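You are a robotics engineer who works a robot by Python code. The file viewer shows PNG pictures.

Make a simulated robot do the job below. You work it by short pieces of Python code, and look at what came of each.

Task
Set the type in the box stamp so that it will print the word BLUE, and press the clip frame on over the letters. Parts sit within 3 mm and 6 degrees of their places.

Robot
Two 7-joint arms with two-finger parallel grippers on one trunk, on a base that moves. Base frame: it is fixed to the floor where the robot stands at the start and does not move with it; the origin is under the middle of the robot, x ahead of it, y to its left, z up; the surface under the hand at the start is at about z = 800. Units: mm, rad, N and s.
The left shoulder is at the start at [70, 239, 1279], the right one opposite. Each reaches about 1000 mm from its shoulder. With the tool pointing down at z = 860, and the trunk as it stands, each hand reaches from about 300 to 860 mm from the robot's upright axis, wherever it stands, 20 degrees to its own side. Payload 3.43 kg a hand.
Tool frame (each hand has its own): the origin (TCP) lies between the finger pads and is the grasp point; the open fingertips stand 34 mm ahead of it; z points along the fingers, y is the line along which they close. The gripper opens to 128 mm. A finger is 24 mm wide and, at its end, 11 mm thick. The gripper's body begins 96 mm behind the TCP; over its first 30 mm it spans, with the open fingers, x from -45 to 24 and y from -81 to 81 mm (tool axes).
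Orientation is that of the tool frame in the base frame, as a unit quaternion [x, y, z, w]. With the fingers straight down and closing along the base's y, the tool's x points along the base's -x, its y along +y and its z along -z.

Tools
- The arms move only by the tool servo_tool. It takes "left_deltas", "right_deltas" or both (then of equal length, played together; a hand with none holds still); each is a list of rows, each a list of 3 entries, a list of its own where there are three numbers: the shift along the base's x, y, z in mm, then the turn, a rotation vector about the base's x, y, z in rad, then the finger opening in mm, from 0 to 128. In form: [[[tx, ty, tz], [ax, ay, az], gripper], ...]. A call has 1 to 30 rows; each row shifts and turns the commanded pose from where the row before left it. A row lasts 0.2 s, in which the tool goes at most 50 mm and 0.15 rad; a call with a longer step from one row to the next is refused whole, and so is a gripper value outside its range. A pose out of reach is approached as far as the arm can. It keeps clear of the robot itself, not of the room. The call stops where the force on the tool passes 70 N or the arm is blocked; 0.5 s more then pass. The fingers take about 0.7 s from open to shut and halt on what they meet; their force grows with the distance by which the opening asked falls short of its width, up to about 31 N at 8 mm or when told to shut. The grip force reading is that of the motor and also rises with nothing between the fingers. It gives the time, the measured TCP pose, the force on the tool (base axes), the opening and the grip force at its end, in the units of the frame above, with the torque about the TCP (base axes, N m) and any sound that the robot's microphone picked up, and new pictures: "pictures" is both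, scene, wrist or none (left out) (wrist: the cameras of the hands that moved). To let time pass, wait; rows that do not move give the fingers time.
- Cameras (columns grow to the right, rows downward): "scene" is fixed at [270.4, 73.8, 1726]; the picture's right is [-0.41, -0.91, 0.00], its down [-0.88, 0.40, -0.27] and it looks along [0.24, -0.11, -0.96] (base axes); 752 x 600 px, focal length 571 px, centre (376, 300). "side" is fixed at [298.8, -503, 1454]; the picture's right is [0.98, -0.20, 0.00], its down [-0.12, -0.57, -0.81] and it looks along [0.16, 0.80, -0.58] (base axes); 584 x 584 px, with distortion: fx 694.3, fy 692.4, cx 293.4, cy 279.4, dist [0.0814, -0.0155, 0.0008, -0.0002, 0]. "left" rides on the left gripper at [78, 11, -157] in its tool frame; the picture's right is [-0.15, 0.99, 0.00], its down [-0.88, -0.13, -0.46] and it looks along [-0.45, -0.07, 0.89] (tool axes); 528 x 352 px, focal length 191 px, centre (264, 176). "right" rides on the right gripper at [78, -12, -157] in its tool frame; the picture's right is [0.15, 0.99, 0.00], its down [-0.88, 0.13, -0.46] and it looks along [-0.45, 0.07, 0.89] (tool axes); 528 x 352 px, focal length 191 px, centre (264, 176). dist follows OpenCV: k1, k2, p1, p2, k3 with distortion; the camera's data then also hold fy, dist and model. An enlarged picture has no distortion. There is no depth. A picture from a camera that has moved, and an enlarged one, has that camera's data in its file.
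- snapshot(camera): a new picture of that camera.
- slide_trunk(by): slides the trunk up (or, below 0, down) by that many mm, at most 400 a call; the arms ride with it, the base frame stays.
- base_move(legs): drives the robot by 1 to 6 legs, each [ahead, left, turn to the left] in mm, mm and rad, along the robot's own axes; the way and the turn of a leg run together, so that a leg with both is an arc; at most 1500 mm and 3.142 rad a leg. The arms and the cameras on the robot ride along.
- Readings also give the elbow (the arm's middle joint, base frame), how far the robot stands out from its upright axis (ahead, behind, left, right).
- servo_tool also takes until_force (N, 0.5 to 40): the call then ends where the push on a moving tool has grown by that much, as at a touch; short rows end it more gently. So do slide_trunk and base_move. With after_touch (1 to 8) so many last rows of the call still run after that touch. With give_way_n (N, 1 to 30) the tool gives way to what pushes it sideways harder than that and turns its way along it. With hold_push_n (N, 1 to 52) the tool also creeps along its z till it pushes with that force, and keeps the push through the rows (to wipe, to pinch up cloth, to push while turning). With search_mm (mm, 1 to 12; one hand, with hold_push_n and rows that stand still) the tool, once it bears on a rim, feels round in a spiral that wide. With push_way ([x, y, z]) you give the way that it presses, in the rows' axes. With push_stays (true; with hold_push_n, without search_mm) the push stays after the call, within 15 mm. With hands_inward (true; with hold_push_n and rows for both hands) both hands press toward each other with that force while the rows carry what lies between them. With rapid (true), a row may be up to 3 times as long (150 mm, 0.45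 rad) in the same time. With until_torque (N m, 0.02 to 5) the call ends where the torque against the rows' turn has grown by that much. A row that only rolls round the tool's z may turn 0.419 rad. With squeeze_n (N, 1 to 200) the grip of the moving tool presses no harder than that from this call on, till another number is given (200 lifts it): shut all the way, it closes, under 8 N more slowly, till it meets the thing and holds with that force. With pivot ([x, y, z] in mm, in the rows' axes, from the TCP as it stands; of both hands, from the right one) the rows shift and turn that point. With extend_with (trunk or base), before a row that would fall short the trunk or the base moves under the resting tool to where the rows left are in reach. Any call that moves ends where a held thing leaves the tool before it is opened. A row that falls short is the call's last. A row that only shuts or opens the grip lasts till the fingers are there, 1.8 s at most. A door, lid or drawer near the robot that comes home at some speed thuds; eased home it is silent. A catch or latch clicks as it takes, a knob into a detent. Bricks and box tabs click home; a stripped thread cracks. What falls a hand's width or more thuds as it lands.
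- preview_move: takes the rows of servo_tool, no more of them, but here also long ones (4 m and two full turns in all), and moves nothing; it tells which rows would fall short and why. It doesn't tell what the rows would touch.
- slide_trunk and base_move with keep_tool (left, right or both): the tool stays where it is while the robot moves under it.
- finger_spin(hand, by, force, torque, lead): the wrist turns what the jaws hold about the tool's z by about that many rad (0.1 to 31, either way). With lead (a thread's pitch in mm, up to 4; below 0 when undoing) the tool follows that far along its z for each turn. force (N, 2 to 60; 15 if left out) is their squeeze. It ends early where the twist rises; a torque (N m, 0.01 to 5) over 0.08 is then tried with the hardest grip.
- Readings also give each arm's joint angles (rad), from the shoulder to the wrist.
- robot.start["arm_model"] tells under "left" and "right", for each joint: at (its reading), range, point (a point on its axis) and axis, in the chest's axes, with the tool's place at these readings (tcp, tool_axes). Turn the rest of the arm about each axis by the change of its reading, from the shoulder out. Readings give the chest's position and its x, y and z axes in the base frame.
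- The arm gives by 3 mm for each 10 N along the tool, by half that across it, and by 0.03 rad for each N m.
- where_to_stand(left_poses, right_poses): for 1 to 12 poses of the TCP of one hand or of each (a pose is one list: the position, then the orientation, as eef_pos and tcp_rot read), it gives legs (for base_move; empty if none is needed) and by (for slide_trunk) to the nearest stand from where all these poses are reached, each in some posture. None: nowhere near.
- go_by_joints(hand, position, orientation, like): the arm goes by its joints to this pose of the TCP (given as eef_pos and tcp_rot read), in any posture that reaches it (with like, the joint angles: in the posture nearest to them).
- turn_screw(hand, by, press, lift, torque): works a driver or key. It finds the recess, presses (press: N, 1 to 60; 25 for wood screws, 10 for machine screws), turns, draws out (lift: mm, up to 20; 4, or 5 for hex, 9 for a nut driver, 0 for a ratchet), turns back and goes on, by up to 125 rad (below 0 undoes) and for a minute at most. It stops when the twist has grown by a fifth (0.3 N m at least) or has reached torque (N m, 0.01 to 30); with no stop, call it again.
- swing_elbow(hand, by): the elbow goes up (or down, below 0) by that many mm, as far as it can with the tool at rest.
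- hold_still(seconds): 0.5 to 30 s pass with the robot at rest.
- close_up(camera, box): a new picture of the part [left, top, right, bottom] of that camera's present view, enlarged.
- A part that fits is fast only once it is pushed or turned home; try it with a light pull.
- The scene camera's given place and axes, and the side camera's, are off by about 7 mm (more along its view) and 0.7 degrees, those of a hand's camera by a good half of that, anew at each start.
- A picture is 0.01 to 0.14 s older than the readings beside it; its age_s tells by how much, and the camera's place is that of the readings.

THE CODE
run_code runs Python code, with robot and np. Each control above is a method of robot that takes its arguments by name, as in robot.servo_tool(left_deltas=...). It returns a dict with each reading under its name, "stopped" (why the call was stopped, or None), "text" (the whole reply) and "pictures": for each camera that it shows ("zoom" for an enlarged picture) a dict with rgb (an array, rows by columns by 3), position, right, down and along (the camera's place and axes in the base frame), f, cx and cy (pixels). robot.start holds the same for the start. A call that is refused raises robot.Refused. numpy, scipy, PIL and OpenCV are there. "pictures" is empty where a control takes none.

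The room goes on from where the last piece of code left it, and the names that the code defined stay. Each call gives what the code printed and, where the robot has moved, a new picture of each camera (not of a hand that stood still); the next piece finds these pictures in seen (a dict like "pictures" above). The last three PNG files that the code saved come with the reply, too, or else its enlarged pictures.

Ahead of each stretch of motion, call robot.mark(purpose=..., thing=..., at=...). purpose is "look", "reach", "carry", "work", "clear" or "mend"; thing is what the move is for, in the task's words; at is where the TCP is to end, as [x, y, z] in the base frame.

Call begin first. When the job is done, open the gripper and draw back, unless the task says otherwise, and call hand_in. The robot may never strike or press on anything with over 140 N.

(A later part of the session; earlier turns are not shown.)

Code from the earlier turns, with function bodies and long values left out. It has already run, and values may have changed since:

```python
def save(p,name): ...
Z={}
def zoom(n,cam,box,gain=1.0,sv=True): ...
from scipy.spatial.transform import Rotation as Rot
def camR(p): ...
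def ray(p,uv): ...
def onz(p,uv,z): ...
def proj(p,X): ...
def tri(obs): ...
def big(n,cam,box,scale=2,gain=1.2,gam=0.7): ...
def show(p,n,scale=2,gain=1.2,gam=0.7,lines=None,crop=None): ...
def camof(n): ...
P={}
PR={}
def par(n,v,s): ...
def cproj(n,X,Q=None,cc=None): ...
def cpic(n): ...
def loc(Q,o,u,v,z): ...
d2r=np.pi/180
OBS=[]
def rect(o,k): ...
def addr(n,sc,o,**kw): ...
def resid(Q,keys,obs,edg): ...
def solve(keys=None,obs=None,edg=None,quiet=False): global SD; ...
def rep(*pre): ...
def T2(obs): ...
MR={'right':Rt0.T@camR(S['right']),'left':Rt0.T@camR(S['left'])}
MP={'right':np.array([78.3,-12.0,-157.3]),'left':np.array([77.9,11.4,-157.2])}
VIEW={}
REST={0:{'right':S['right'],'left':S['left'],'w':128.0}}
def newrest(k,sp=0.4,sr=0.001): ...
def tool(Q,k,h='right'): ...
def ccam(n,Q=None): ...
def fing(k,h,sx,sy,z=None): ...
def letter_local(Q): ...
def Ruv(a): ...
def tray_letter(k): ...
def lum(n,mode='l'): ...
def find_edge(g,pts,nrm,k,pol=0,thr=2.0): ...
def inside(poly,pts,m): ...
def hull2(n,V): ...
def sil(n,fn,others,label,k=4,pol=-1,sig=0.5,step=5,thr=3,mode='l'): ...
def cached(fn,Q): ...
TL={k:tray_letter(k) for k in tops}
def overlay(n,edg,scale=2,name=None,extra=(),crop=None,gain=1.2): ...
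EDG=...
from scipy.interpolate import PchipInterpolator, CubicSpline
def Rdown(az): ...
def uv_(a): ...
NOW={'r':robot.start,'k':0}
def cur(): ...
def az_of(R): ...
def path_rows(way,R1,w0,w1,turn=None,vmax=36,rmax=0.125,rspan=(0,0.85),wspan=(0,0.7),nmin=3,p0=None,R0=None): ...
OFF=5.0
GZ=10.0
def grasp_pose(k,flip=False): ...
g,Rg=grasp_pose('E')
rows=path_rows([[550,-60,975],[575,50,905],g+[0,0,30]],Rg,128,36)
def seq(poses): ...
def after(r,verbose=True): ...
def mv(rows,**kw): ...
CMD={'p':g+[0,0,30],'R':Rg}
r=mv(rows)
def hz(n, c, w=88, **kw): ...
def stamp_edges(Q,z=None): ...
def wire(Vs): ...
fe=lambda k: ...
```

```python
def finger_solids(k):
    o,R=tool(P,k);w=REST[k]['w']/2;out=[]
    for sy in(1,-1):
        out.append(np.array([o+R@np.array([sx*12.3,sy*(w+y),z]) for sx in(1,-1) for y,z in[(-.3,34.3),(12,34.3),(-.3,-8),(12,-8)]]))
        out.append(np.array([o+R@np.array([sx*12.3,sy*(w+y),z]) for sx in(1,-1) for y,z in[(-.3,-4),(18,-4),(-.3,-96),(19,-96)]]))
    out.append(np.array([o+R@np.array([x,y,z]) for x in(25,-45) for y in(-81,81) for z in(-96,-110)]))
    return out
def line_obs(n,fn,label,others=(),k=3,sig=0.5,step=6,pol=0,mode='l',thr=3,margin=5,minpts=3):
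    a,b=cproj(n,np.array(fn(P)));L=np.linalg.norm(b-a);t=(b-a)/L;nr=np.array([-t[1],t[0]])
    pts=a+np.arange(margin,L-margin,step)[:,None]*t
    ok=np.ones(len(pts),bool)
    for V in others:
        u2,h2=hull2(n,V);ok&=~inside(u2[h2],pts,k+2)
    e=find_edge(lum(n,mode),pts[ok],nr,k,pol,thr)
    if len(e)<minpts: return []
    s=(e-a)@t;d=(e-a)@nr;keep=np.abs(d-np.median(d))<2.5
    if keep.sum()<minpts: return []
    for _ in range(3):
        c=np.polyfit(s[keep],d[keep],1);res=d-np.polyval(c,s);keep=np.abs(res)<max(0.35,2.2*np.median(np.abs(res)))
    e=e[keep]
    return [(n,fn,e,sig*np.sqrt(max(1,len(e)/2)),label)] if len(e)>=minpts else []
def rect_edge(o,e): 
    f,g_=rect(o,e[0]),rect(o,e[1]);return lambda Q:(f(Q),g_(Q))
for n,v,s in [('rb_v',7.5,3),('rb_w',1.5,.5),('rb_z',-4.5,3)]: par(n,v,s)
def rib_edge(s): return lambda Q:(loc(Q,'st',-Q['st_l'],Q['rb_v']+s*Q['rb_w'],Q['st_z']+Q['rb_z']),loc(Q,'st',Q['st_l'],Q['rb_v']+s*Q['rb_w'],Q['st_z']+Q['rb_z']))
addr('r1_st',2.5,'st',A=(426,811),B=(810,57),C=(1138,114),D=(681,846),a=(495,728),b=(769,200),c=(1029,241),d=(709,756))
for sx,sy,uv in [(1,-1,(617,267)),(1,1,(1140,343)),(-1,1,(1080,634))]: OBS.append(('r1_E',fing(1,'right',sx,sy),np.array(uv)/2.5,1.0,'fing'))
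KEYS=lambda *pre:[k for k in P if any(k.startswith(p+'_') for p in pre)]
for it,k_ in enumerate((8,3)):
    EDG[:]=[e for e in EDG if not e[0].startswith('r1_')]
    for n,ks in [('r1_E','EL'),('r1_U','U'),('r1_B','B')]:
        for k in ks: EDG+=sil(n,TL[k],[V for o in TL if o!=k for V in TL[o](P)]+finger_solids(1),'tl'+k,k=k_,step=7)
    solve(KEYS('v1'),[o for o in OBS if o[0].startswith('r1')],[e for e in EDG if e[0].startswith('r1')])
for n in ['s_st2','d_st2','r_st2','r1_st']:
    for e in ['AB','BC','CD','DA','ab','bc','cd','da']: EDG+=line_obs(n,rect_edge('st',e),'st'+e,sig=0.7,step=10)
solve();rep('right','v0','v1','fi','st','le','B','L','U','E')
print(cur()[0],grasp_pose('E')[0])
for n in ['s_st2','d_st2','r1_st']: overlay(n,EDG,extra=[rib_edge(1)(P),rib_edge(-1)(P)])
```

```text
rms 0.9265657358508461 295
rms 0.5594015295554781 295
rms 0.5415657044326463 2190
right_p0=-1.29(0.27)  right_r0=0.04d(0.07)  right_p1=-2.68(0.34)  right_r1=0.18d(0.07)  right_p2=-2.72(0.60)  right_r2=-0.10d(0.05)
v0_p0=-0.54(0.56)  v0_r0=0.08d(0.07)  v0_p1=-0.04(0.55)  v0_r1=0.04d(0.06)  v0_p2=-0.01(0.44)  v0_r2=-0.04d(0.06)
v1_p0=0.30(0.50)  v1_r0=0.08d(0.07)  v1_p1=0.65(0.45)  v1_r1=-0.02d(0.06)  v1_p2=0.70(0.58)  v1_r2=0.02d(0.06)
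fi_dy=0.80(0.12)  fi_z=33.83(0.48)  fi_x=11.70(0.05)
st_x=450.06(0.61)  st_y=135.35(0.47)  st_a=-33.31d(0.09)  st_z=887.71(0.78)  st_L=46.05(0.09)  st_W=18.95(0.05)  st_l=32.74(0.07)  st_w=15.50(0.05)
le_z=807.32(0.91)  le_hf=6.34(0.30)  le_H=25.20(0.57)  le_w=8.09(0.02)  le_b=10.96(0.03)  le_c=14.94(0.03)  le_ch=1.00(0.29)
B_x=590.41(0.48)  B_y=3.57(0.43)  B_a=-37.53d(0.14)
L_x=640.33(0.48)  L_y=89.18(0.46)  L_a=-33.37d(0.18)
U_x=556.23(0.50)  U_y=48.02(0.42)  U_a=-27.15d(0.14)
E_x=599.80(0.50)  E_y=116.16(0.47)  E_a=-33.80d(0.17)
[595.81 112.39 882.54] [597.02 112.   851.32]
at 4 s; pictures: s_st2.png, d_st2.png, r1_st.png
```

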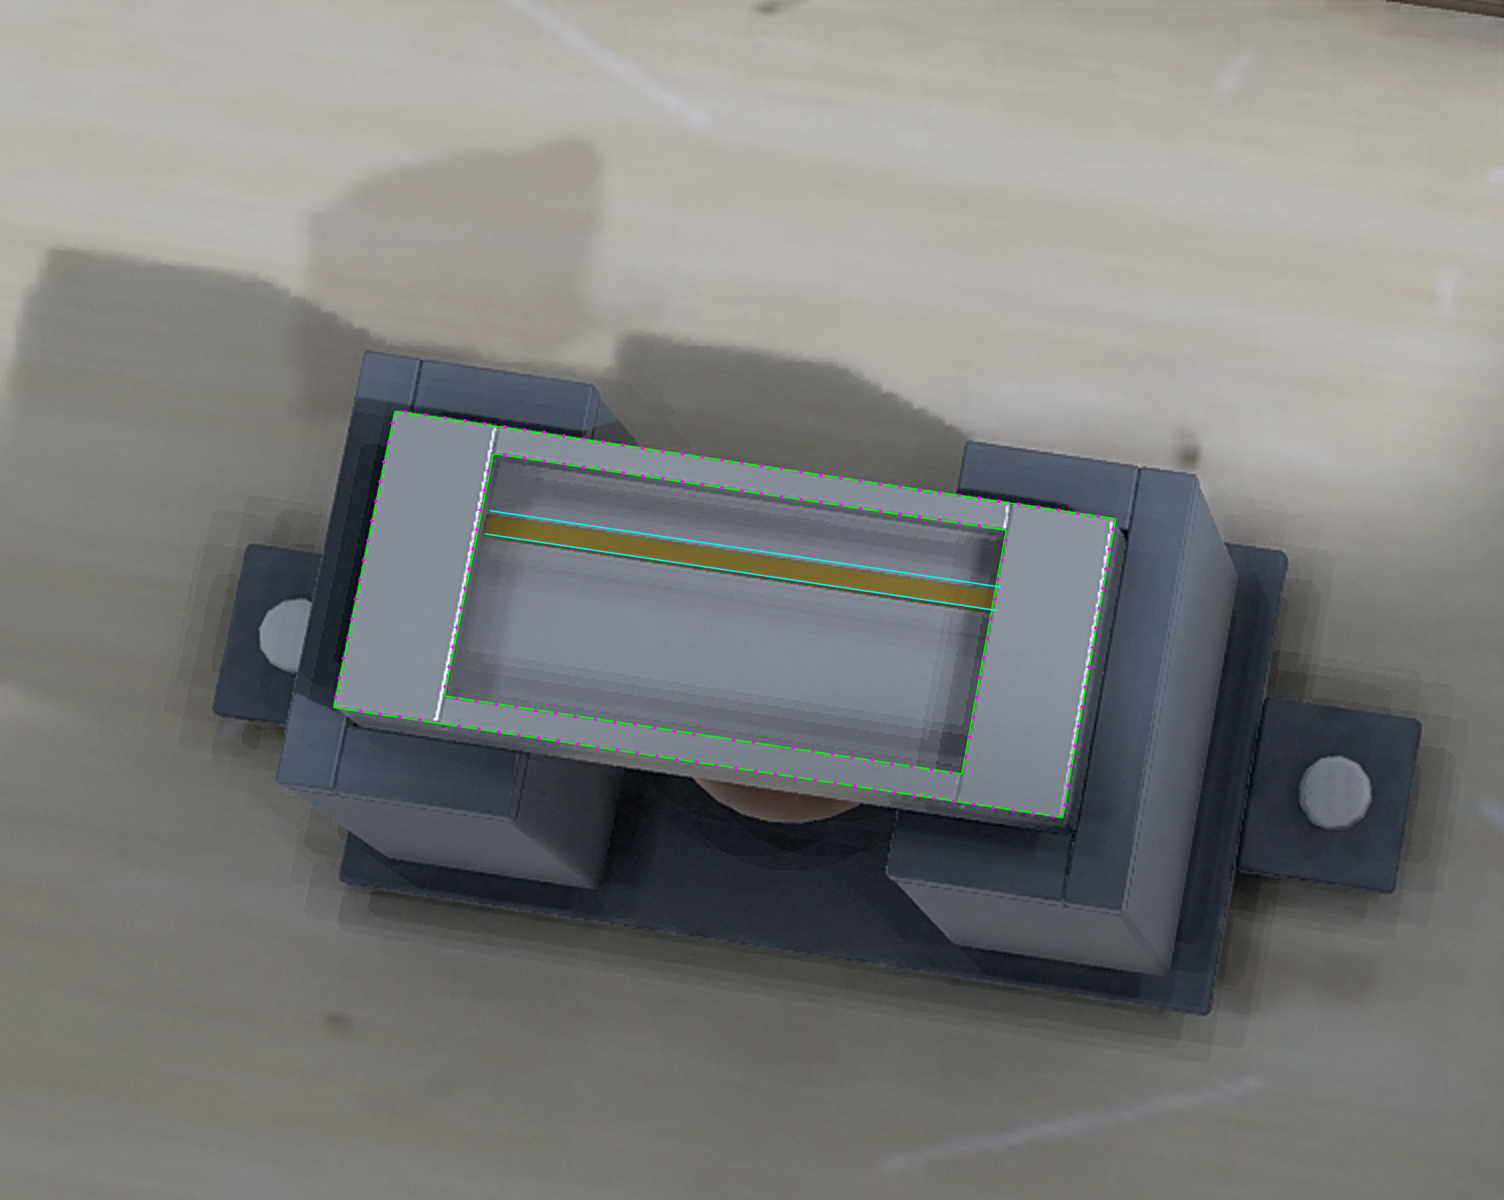

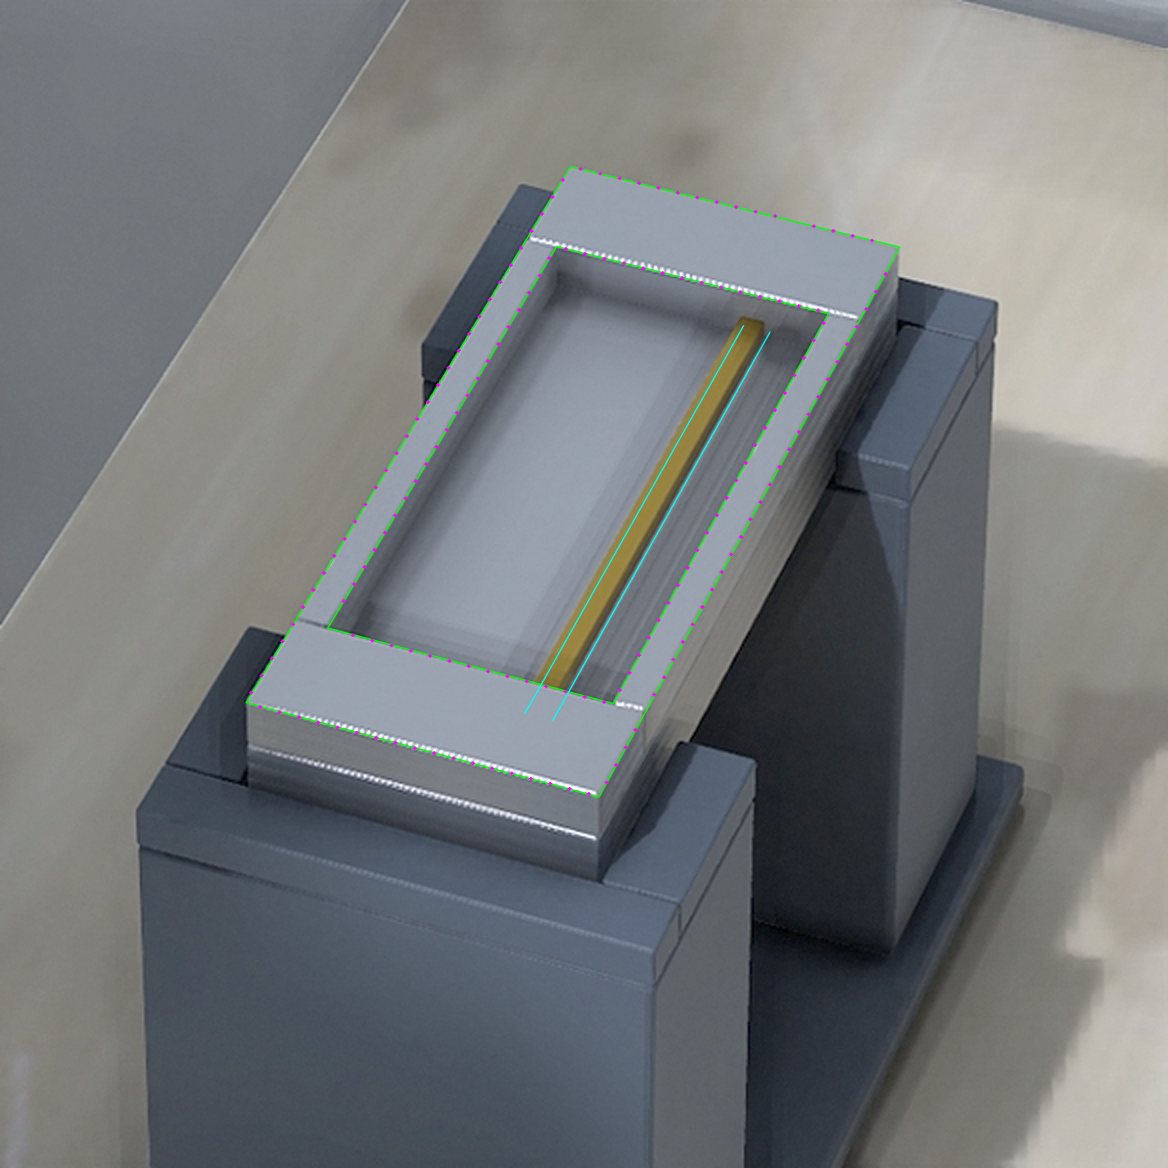

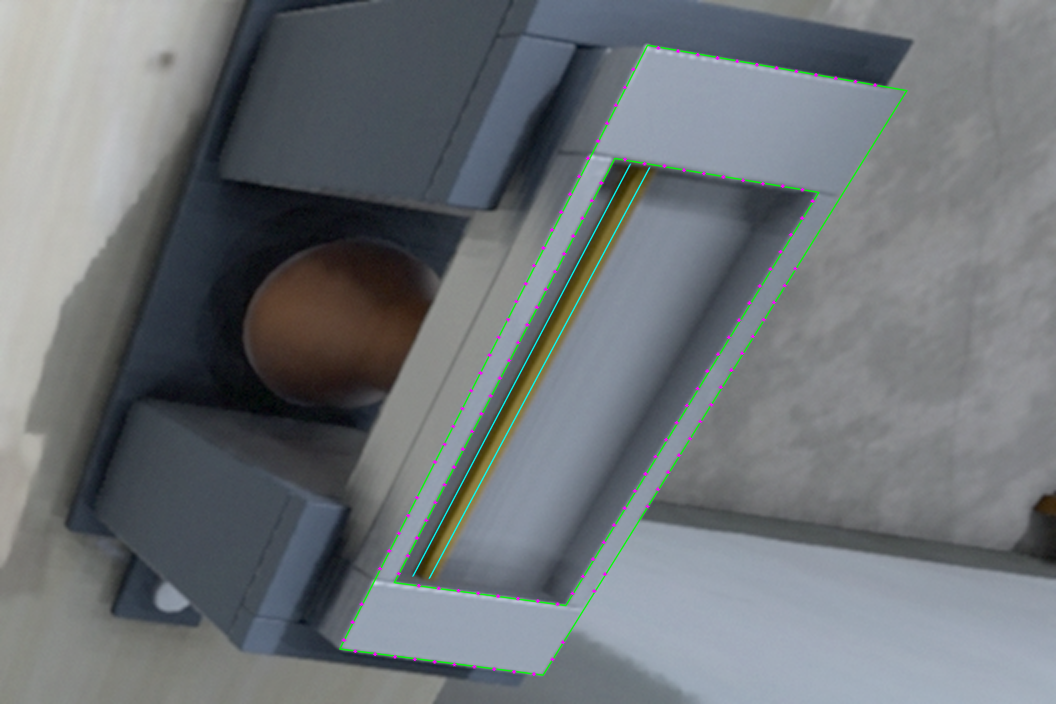

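```python
Z3=[0,0,0]
def pick_rows(g,Rg,w=36):
    return path_rows([g],Rg,w,w,vmax=10,rspan=(0,.6))+[[Z3,Z3,w],[Z3,Z3,12],[Z3,Z3,12]]
g,Rg=grasp_pose('E')
r=mv(pick_rows(g,Rg));print(g)
def tray_view(ks='BLUE',gone=(),show_=None):
    k=NOW['k'];names=[]
    for c in ks:
        X=np.array([P[c+'_x'],P[c+'_y'],820.]);n=hz(f'r{k}_{c}',X);names.append((n,c))
    for k_ in (9,3):
        ed=[]
        for n,c in names: ed+=sil(n,TL[c],[V for o in TL if o!=c and o not in gone for V in TL[o](P)]+finger_solids(k),'tl'+c,k=k_,step=7)
        solve(KEYS(f'v{k}'),[],ed)
    return ed
ed=tray_view('LUB',gone='');EDG+=ed;rep('v2');print(cur()[0],az_of(cur()[1])/d2r)
hz('r2_E',(264,160));overlay('r2_E',[],2.5,extra=wire(TL['E'](P))+fe(2),gain=1.4)
```

```text
rest 2 stopped None t 6.3 tcp [596.7, 112.1, 852.2] cam-tcp [595.75 112.05 848.46] az 236.24 tilt [ 0.19 -0.44]
 F [-0.3, 0.6, 0.8] M [-0.03, -0.01, -0.03] w 20.8 g 28.1 elbow [470.6, -201.7, 1136.5] q [1.232, -0.014, -1.588, 1.274, -1.902, 1.464, -2.813]
  ["right joints allow a turn about the tool's z of: [6.283, -0.175]"]
[597.02 112.   851.32]
rms 2.1091946732771945 189
rms 0.8171239514967307 226
v2_p0=0.89(0.04)  v2_r0=0.01d(0.05)  v2_p1=0.84(0.03)  v2_r1=0.02d(0.05)  v2_p2=2.80(0.09)  v2_r2=-0.01d(0.02)
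[596.64 112.9  851.26] 236.22936889503225
at 6 s; pictures: scene, right, side, r2_E.png
```

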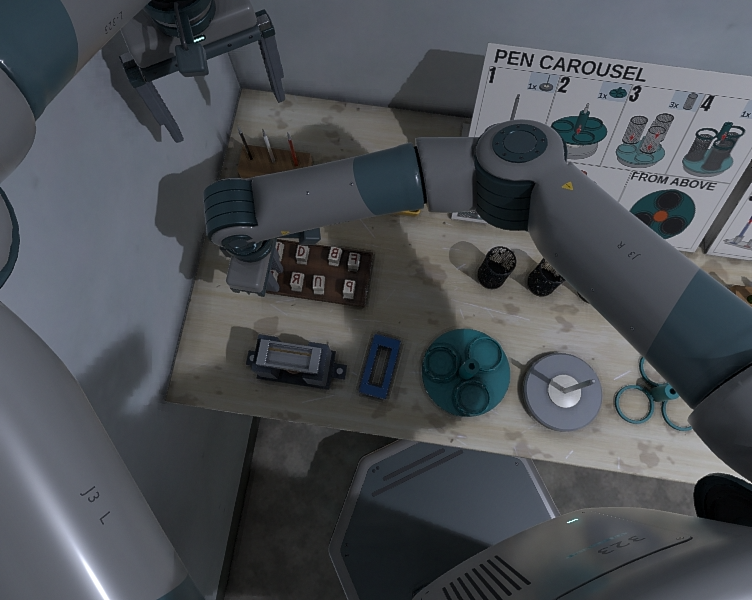

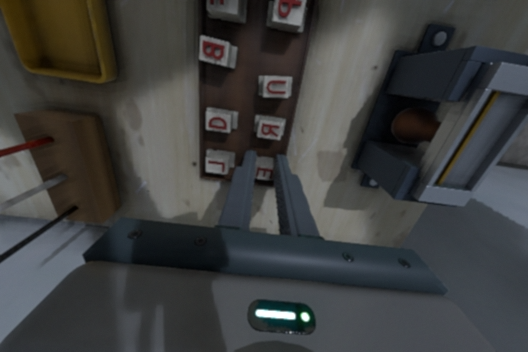

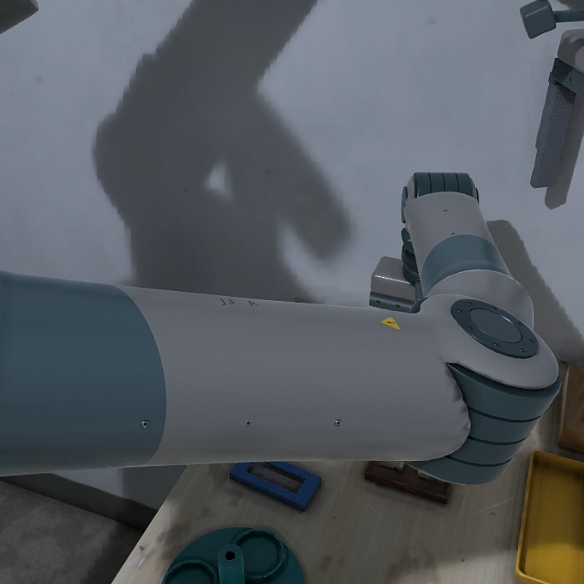

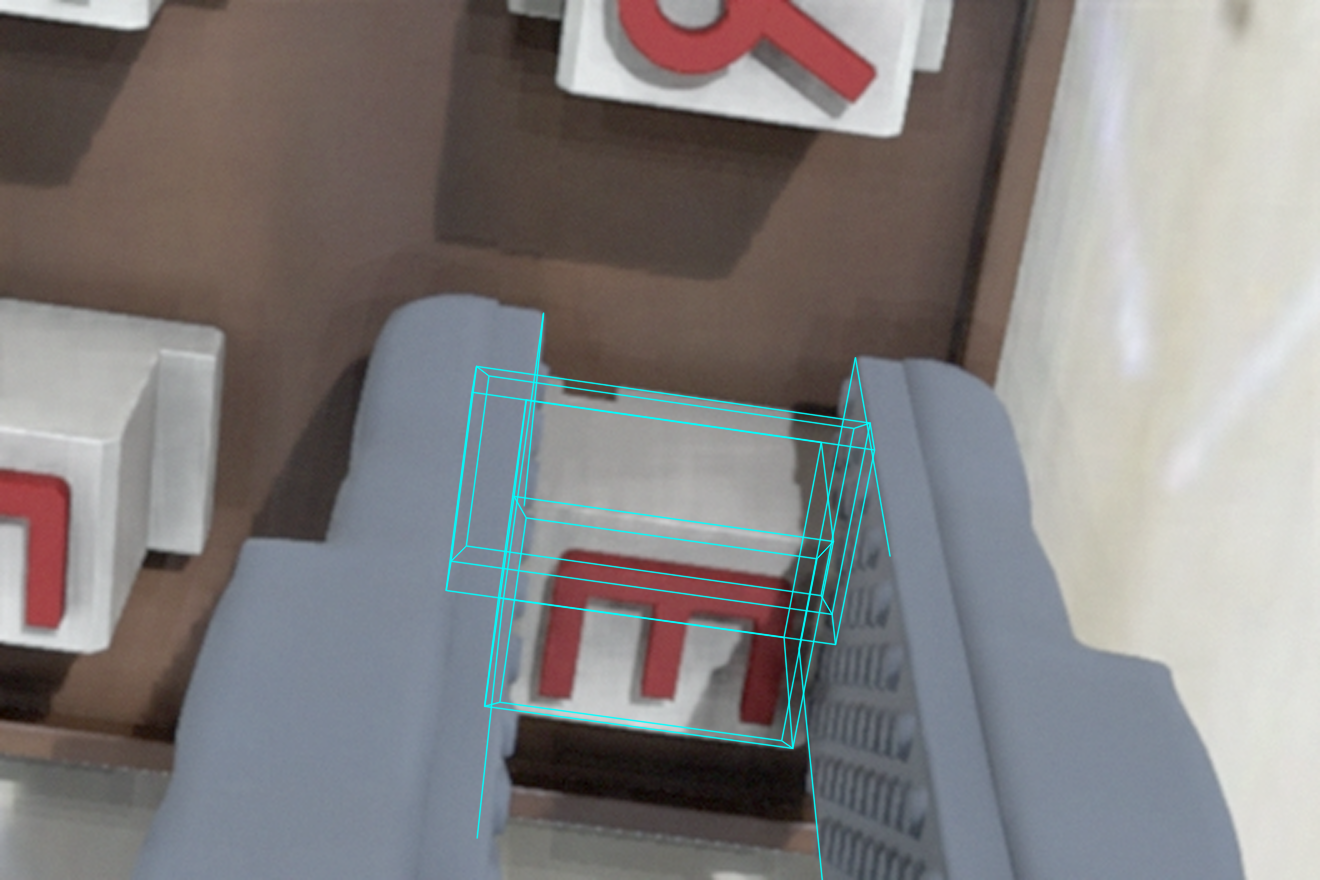

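```python
old={k:tool(P,k)[0] for k in (0,1,2)}
REST[0]['r']=robot.start
def tool(Q,k,h='right'):
    p=REST[k][h];R=camR(p)@MR[h].T
    if h!='right': return np.array(p['position'],float)-R@MP[h],R
    o=np.array(REST[k]['r']['right_eef_pos'])+np.array([Q[f'v{k}_p{i}'] for i in range(3)])
    return o,Rot.from_rotvec([Q[f'v{k}_r{i}'] for i in range(3)]).as_matrix()@R
for k in old:
    d=old[k]-np.array(REST[k]['r']['right_eef_pos']);print(k,d)
    for i in range(3): P[f'v{k}_p{i}']=d[i];PR[f'v{k}_p{i}']=(0,0.7);PR[f'v{k}_r{i}']=(0,0.0012)
def newrest(k,sp=0.7,sr=0.0012):
    for i in range(3): par(f'v{k}_p{i}',0,sp);par(f'v{k}_r{i}',0,sr)
# the held letter in the tool frame: origin at the middle of its underside
def set_held(c,flip=False):
    o,R=cur();x=R.T@(np.array([P[c+'_x'],P[c+'_y'],P['le_z']])-o);up=R.T@np.array([0,0,1.])
    par('h_x',x[0],0.3);par('h_y',0,0.15);par('h_z',x[2],0.15);par('h_t',np.arctan2(up[0],-up[2]),0.003);par('h_s',0,0.003)
    print('held',x,P['h_t']/d2r)
def held_frame(Q,k):
    o,R=tool(Q,k);M=Rot.from_rotvec([0,-Q['h_t'],Q['h_s']]).as_matrix()@np.diag([1.,-1,-1])
    return o+R@np.array([Q['h_x'],Q['h_y'],Q['h_z']]),R@M
def held(k):
    def f(Q):
        o,R=held_frame(Q,k);return [V@R.T+o for V in letter_local(Q)]
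    return f
set_held('E')
def st_local(X): return Ruv(P['st_a']).T@(np.array(X)-[P['st_x'],P['st_y'],P['st_z']])
def place_pose(uu,zz,vv=0):
    # tool pose that puts the held letter's underside at (uu,vv,zz) of the stamp, upright
    M=Rot.from_rotvec([0,-P['h_t'],P['h_s']]).as_matrix()@np.diag([1.,-1,-1]);R=Ruv(P['st_a'])@M.T
    return loc(P,'st',uu,vv,P['st_z']+zz)-R@np.array([P['h_x'],P['h_y'],P['h_z']]),R
print(held_frame(P,2))
p1,R1=place_pose(-23.4,4);print(p1,az_of(R1)/d2r,R1[:2,2]/d2r)
p0=cur()[0];d=p1-p0
rows=path_rows([p0+[0,0,26]+d*[.02,.02,0],p0+d*[.4,.4,0]+[0,0,92],p0+d*[.85,.85,0]+[0,0,102],p1],R1,12,12,vmax=30)
robot.mark(purpose='carry',thing='letter E',at=place_pose(-24.4,-6)[0].tolist())
r=mv(rows)
k=NOW['k'];hz(f'r{k}_w',(264,125),150)
overlay(f'r{k}_w',[],2.5,extra=wire(held(k)(P))+stamp_edges(P),gain=1.4)
```

```text
0 [-0.65 -0.14  0.14]
1 [-0.69  0.99 -0.66]
2 [-0.06  0.8  -0.94]
held [-4.67 -0.52 43.93] 0.2618015874571507
(array([599.37, 116.45, 807.31]), array([[-0.56,  0.83, -0.01],
       [-0.83, -0.56,  0.  ],
       [-0.  ,  0.01,  1.  ]]))
[460.46 151.17 935.66] 236.69181983109397 [-0.14 -0.22]
rest 3 stopped None t 8.8 tcp [459.6, 151.8, 936.8] cam-tcp [459.6 151.8 936.8] az 236.69 tilt [-0.15 -0.16]
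 F [-0.1, 0.2, -0.3] M [0.01, -0.03, -0.01] w 20.8 g 28.0 elbow [479.5, -187.9, 1158.5] q [1.278, -0.049, -1.545, 1.7, -1.859, 1.648, -2.396]
  ["right joints allow a turn about the tool's z of: [5.585, -0.524]"]
at 9 s; pictures: scene, right, side, r3_w.png
```

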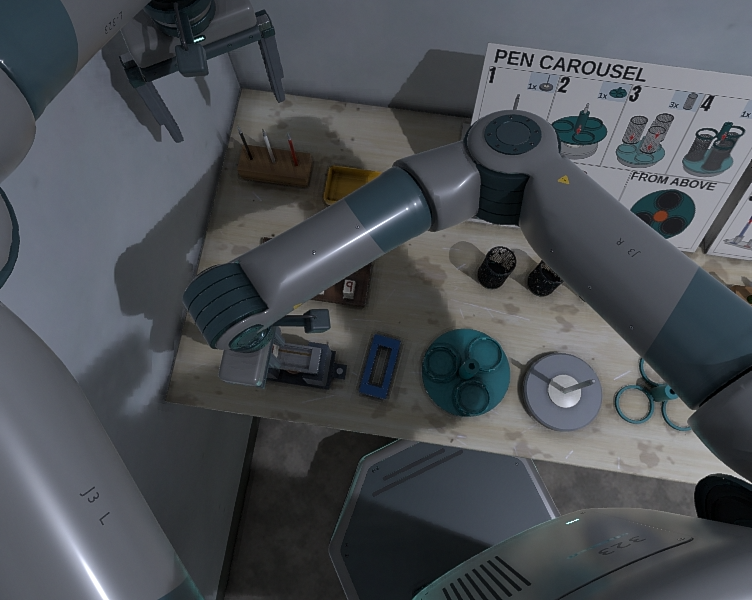

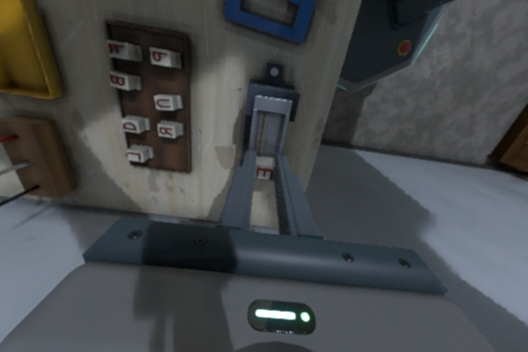

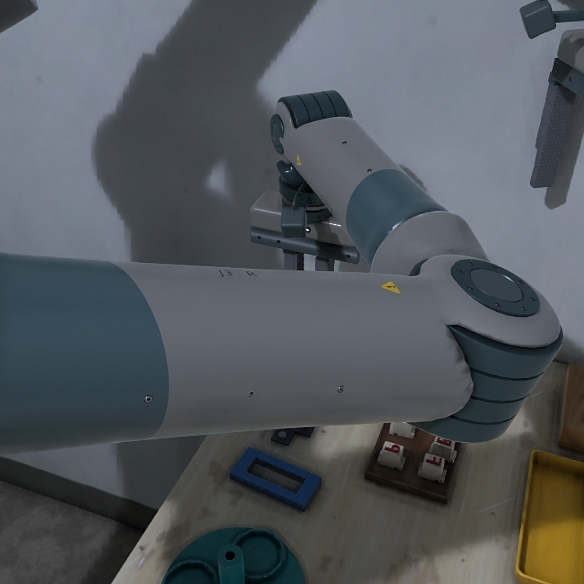

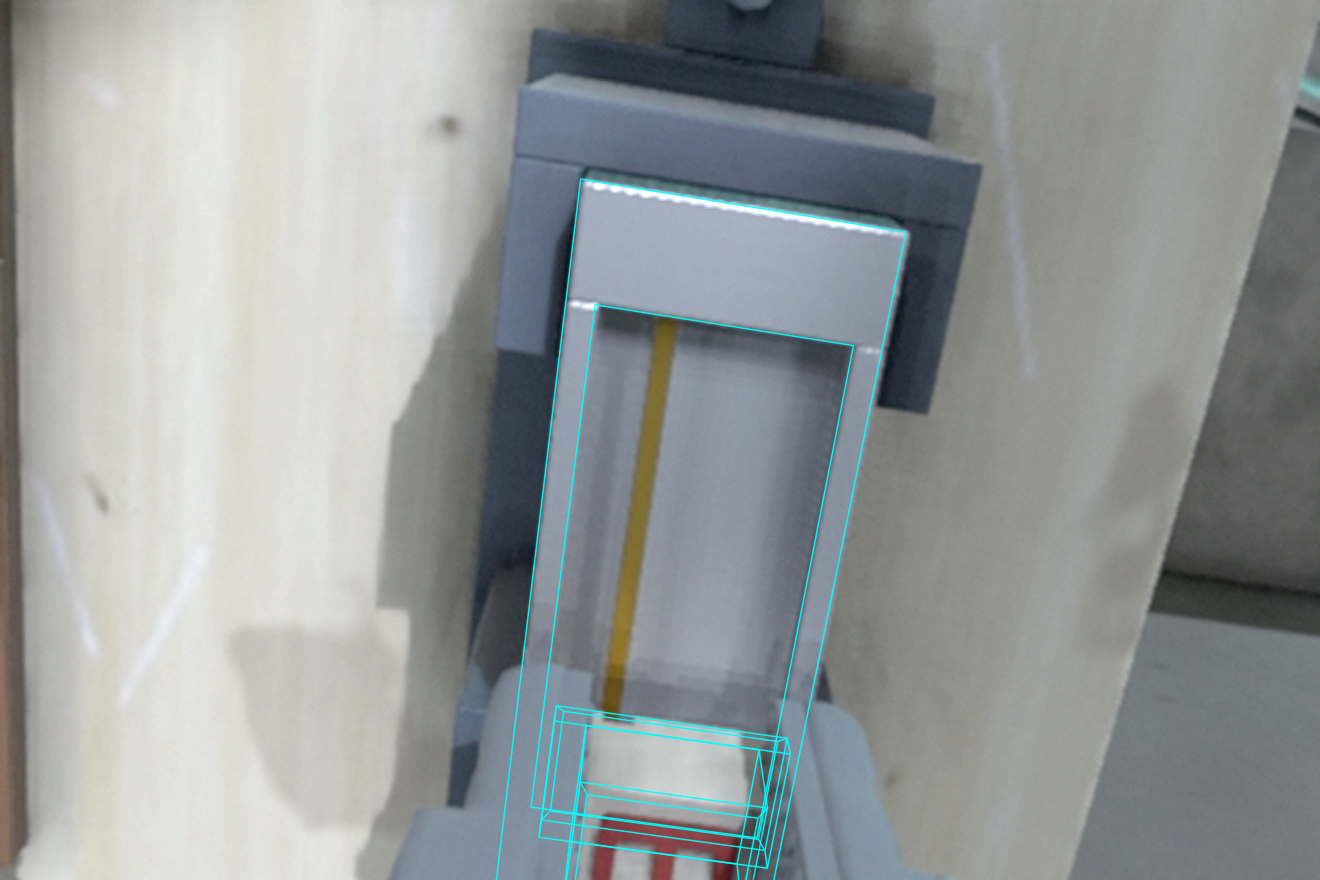

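```python
PLACED={}  # letter -> u in the pocket
par('st_f',-6.2,0.5)
def placed(c): return lambda Q:[V@Ruv(Q['st_a']).T+loc(Q,'st',Q[f'p{c}_u'],Q[f'p{c}_v'],Q['st_z']+Q['st_f']) for V in letter_local(Q)]
GONE=['E']
def held_edges(n,k):
    H=held(k);out=[];fs=finger_solids(k)
    # the lower edge of the face toward the camera and the far upper edge
    out+=line_obs(n,lambda Q:H(Q)[1][[5,6]],'h_low',fs,k=3,step=4)
    out+=line_obs(n,lambda Q:H(Q)[0][[8,11]],'h_top',fs,k=3,step=4)
    return out
def stamp_view(hold=True,tray=True):
    k=NOW['k'];n1=hz(f'r{k}_s1',loc(P,'st',32,0,P['st_z']));n2=hz(f'r{k}_s2',(264,158))
    names=[]
    if tray:
        for c in 'LUB':
            if c not in GONE: names.append((hz(f'r{k}_{c}',np.array([P[c+'_x'],P[c+'_y'],820.])),c))
    occ=finger_solids(k)+(held(k)(P) if hold else [])+[V for c in PLACED for V in placed(c)(P)]
    for k_ in (7,2.5):
        ed=[]
        for n in (n1,n2):
            for e in ['AB','BC','CD','ab','bc','cd']: ed+=line_obs(n,rect_edge('st',e),'st'+e,occ,k=k_,sig=0.7,step=8)
        for n,c in names: ed+=sil(n,TL[c],[V for o in TL if o!=c and o not in GONE for V in TL[o](P)]+finger_solids(k),'tl'+c,k=k_,step=7)
        solve(KEYS(f'v{k}'),[],ed,quiet=k_>5)
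    rep(f'v{k}');return ed,n1,n2
ed,n1,n2=stamp_view();EDG+=ed
def held_report():
    o,R=held_frame(P,NOW['k']);M=Ruv(P['st_a']).T@R
    print('letter at',st_local(o),'turn (u,v,z) deg',Rot.from_matrix(M).as_rotvec()/d2r)
held_report()
he=held_edges(n2,3);solve(['h_x','h_s'],[],he);rep('h');held_report()
def notch(k):
    o,R=held_frame(P,k);return [(o+R@[8,v,0],o+R@[8,v,6]) for v in(5,9)]
overlay(n2,ed+he,2.5,extra=notch(3),gain=1.4);overlay(n1,ed,2.5,gain=1.4)
o=np.array([P['E_x'],P['E_y'],P['le_z']]);R=Ruv(P['E_a'])
overlay('r1_E',EDG,2.5,extra=[(o+R@[8,v,0],o+R@[8,v,6]) for v in(5,9)],gain=1.4)
```

```text
rms 0.46202378281098727 418
v3_p0=0.26(0.06)  v3_r0=0.00d(0.04)  v3_p1=-0.22(0.07)  v3_r1=-0.01d(0.04)  v3_p2=0.34(0.20)  v3_r2=-0.06d(0.02)
letter at [-23.46  -0.75   5.49] turn (u,v,z) deg [-0.04  0.05 -0.06]
rms 0.9254497692048828 41
h_x=-4.94(0.06)  h_y=0.00(0.00)  h_z=43.93(0.00)  h_t=0.00(0.00)  h_s=-0.00(0.00)
letter at [-23.73  -0.75   5.48] turn (u,v,z) deg [-0.04  0.05 -0.02]
at 9 s; pictures: r3_s2.png, r3_s1.png, r1_E.png
```

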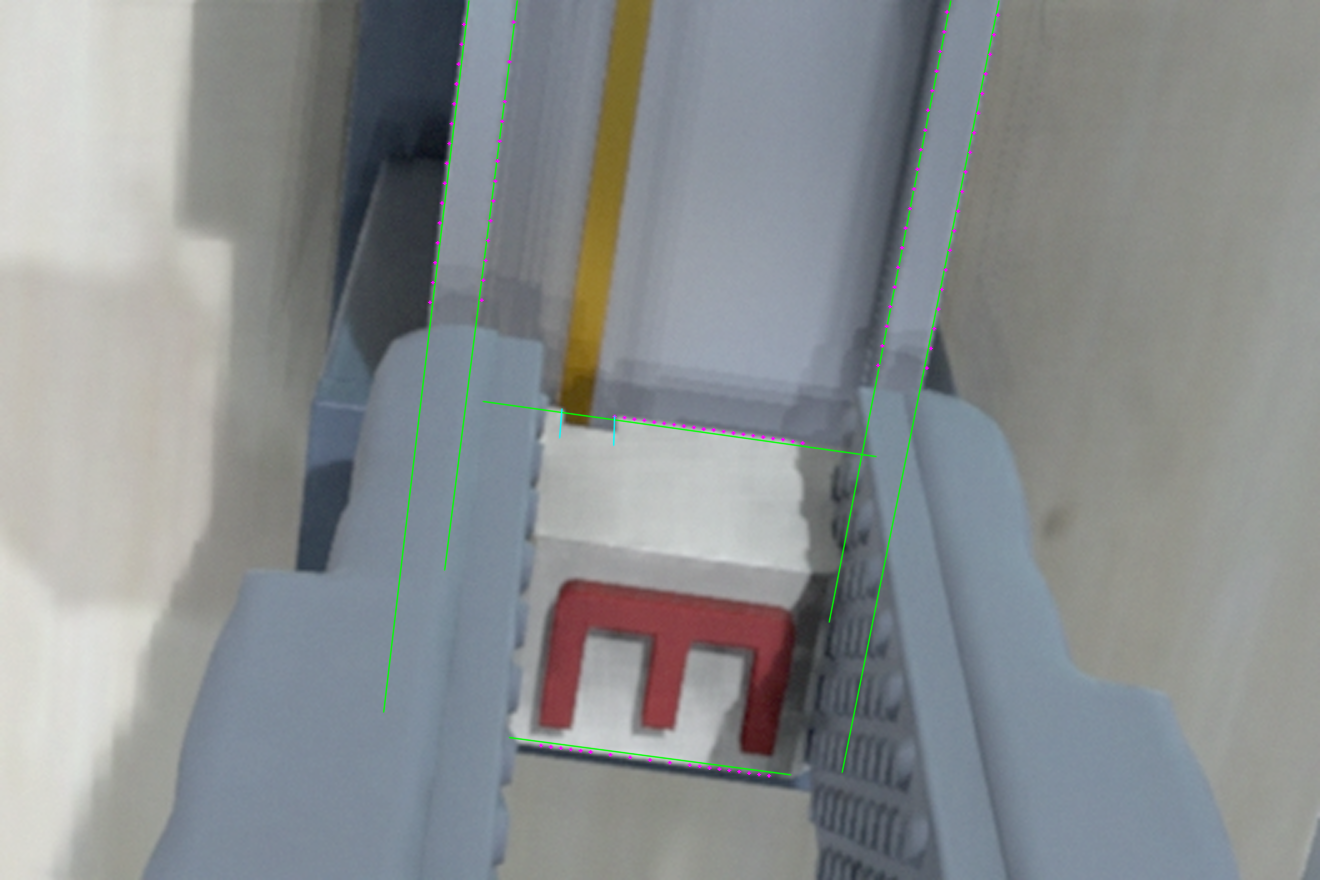

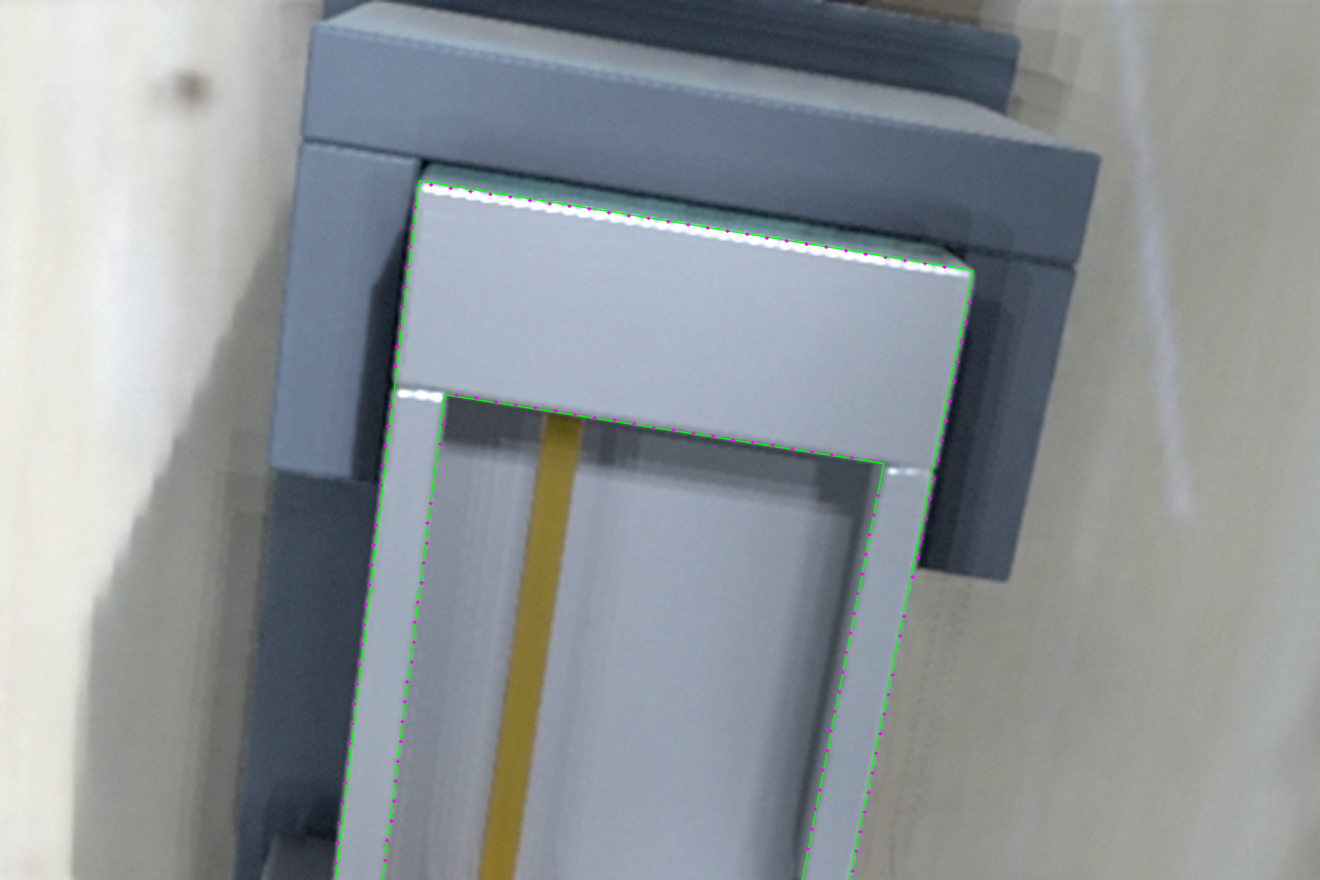

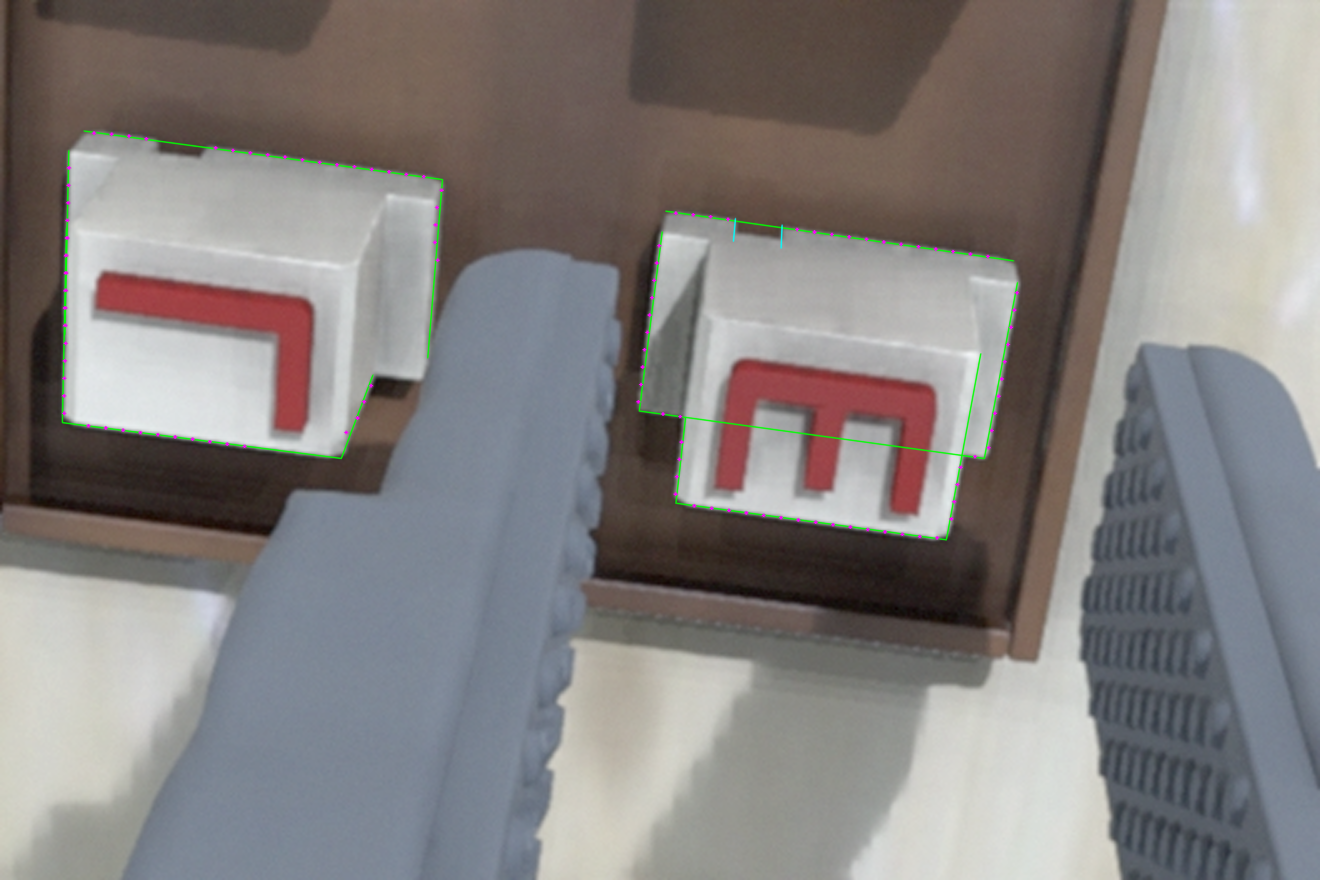

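```python
def lower_rows(uu,zs,w=12,vv=0):
    o,_=held_frame(P,NOW['k']);R0=cur()[1];p1,R1=place_pose(uu,zs[0],vv)
    rows=[[(p1-cur()[0]).tolist(),Rot.from_matrix(R1@R0.T).as_rotvec().tolist(),w]]
    for a,b in zip(zs[:-1],zs[1:]): rows.append([[0,0,b-a],Z3,w])
    return rows
rows=lower_rows(-23.9,[3,0.5,-2,-4,-5.5,-6.3,-7.0,-7.5]);print(rows[0])
r=mv(rows,until_force=4)
def check(tray=True):
    global ed,n1,n2
    ed,n1,n2=stamp_view(tray=tray);held_report()
    he=held_edges(n2,NOW['k']);solve(['h_x','h_s'],[],he);rep('h');held_report()
    overlay(n2,ed+he,2.5,extra=notch(NOW['k']),gain=1.4)
check()
```

```text
[[0.7227977711975768, -0.22201394425434273, -2.4802808532073186], [-0.0011012685349854406, -5.253150311122337e-05, 0.0002868813556862405], 12]
rest 4 stopped stopped in row 8 (right hand): the force on the tool changed by as much as was asked; the commanded pose now lies on the row's line, as far along as the tool got t 10.9 tcp [461.0, 150.2, 925.3] cam-tcp [461.  150.2 925.3] az 236.61 tilt [-0.07 -0.23]
 F [-0.1, 0.4, 0.4] M [-0.05, -0.01, 0.01] w 20.8 g 27.8 elbow [479.4, -186.9, 1151.5] q [1.265, -0.047, -1.56, 1.691, -1.874, 1.632, -2.403]
  ["right joints allow a turn about the tool's z of: [5.585, -0.524]", "stopped in row 8 (right hand): the force on the tool changed by as much as was asked; the commanded pose now lies on the row's line, as far along as the tool got"]
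rms 0.5236938496889892 420
v4_p0=-0.31(0.05)  v4_r0=0.05d(0.04)  v4_p1=1.13(0.06)  v4_r1=0.02d(0.04)  v4_p2=0.12(0.19)  v4_r2=0.01d(0.02)
letter at [-23.98   0.14  -6.24] turn (u,v,z) deg [ 0.03  0.07 -0.03]
rms 0.8046587615062969 41
h_x=-4.94(0.06)  h_y=0.00(0.00)  h_z=43.93(0.00)  h_t=0.00(0.00)  h_s=-0.00(0.00)
letter at [-23.98   0.14  -6.24] turn (u,v,z) deg [0.03 0.07 0.04]
at 11 s; pictures: scene, right, side, r4_s2.png
```

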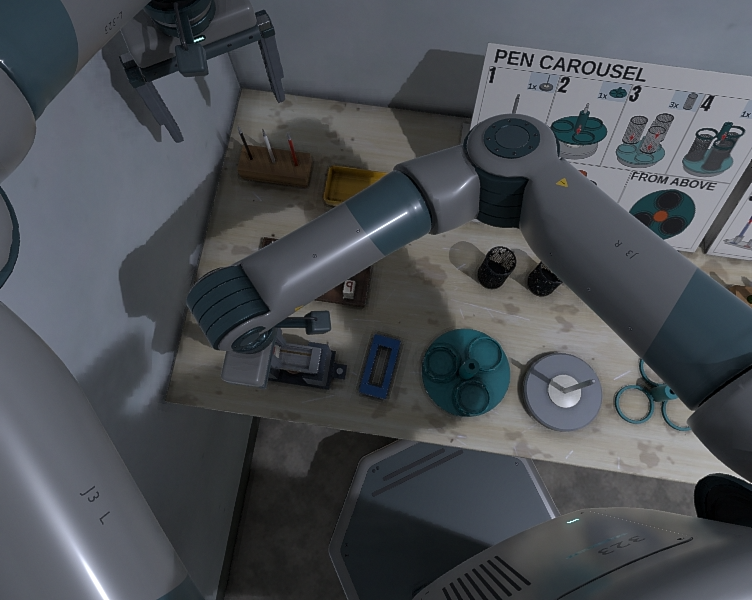

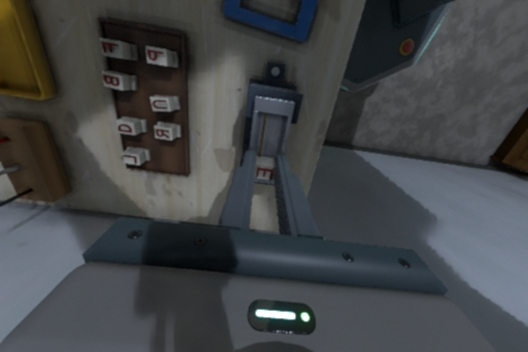

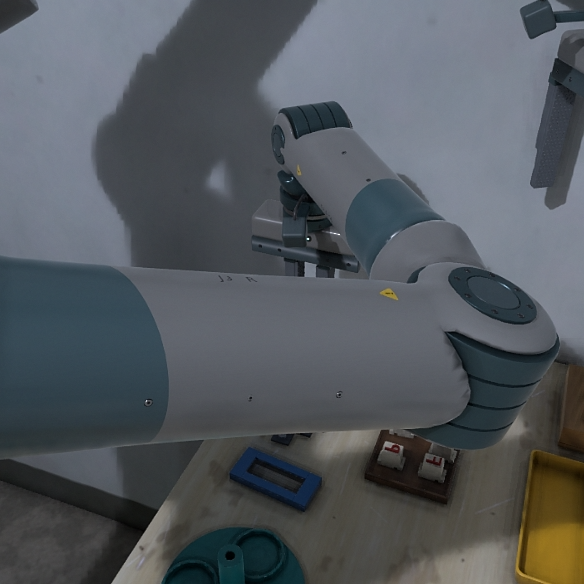

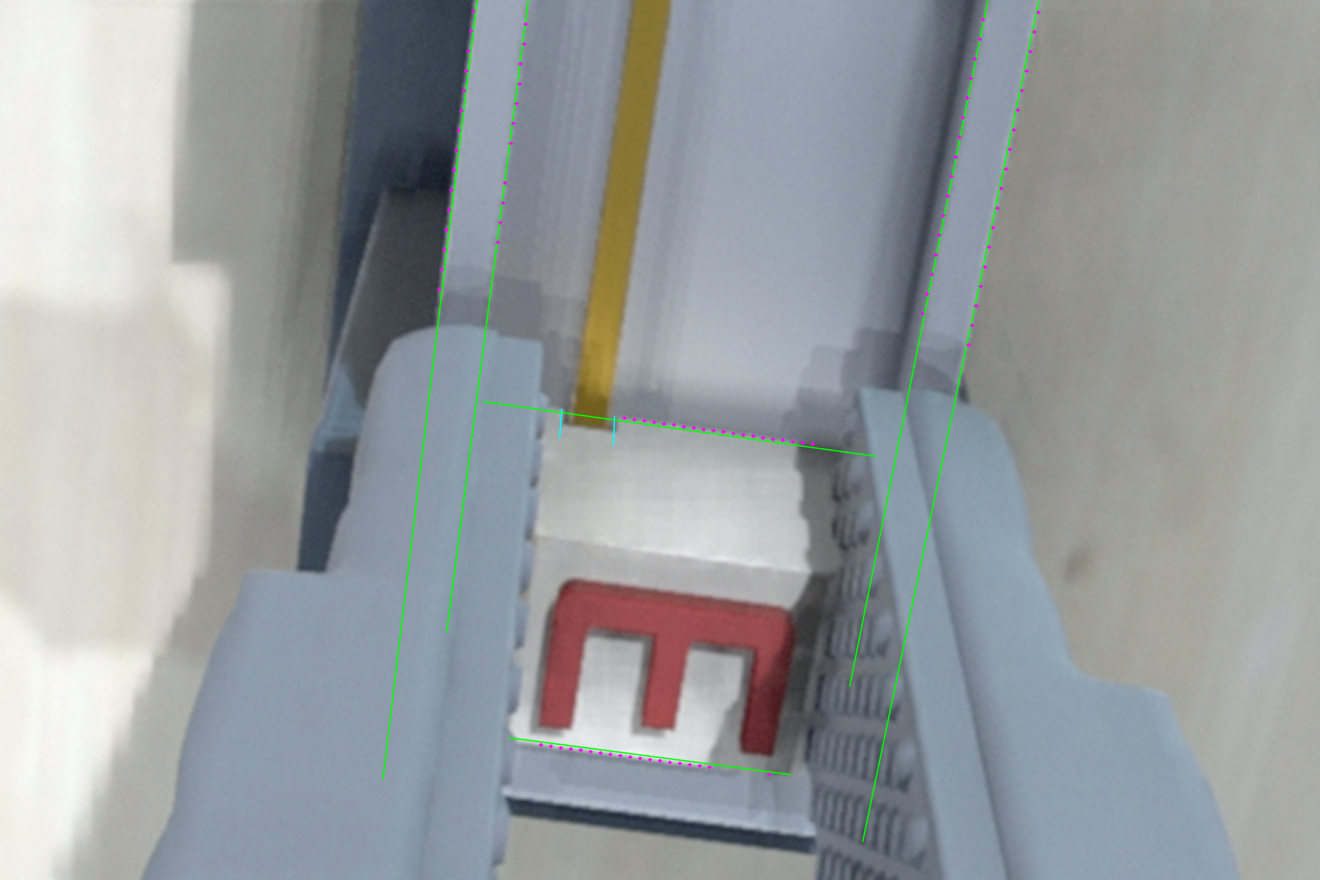

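```python
EDG+=ed
u,v=uv_(P['st_a'])
r=mv([[(-0.5*u).tolist(),Z3,12],[(-0.4*u).tolist(),Z3,12],[Z3,Z3,12]])
check()
```

```text
rest 5 stopped None t 11.6 tcp [461.4, 151.2, 925.0] cam-tcp [461.4 151.2 925. ] az 236.54 tilt [-0.12 -0.19]
 F [-0.3, -0.7, -0.1] M [-0.01, 0.0, -0.01] w 20.8 g 27.8 elbow [477.6, -187.9, 1153.4] q [1.267, -0.047, -1.56, 1.686, -1.873, 1.63, -2.407]
  ["right joints allow a turn about the tool's z of: [5.585, -0.524]"]
rms 0.5012332120881156 424
v5_p0=0.00(0.05)  v5_r0=0.04d(0.04)  v5_p1=0.82(0.06)  v5_r1=0.01d(0.04)  v5_p2=0.45(0.19)  v5_r2=0.09d(0.02)
letter at [-24.95   0.31  -6.2 ] turn (u,v,z) deg [-0.02  0.07  0.03]
rms 0.8100421079948895 41
h_x=-4.94(0.06)  h_y=0.00(0.00)  h_z=43.93(0.00)  h_t=0.00(0.00)  h_s=-0.00(0.00)
letter at [-24.95   0.31  -6.2 ] turn (u,v,z) deg [-0.02  0.07  0.03]
at 12 s; pictures: scene, side, r5_s2.png
```

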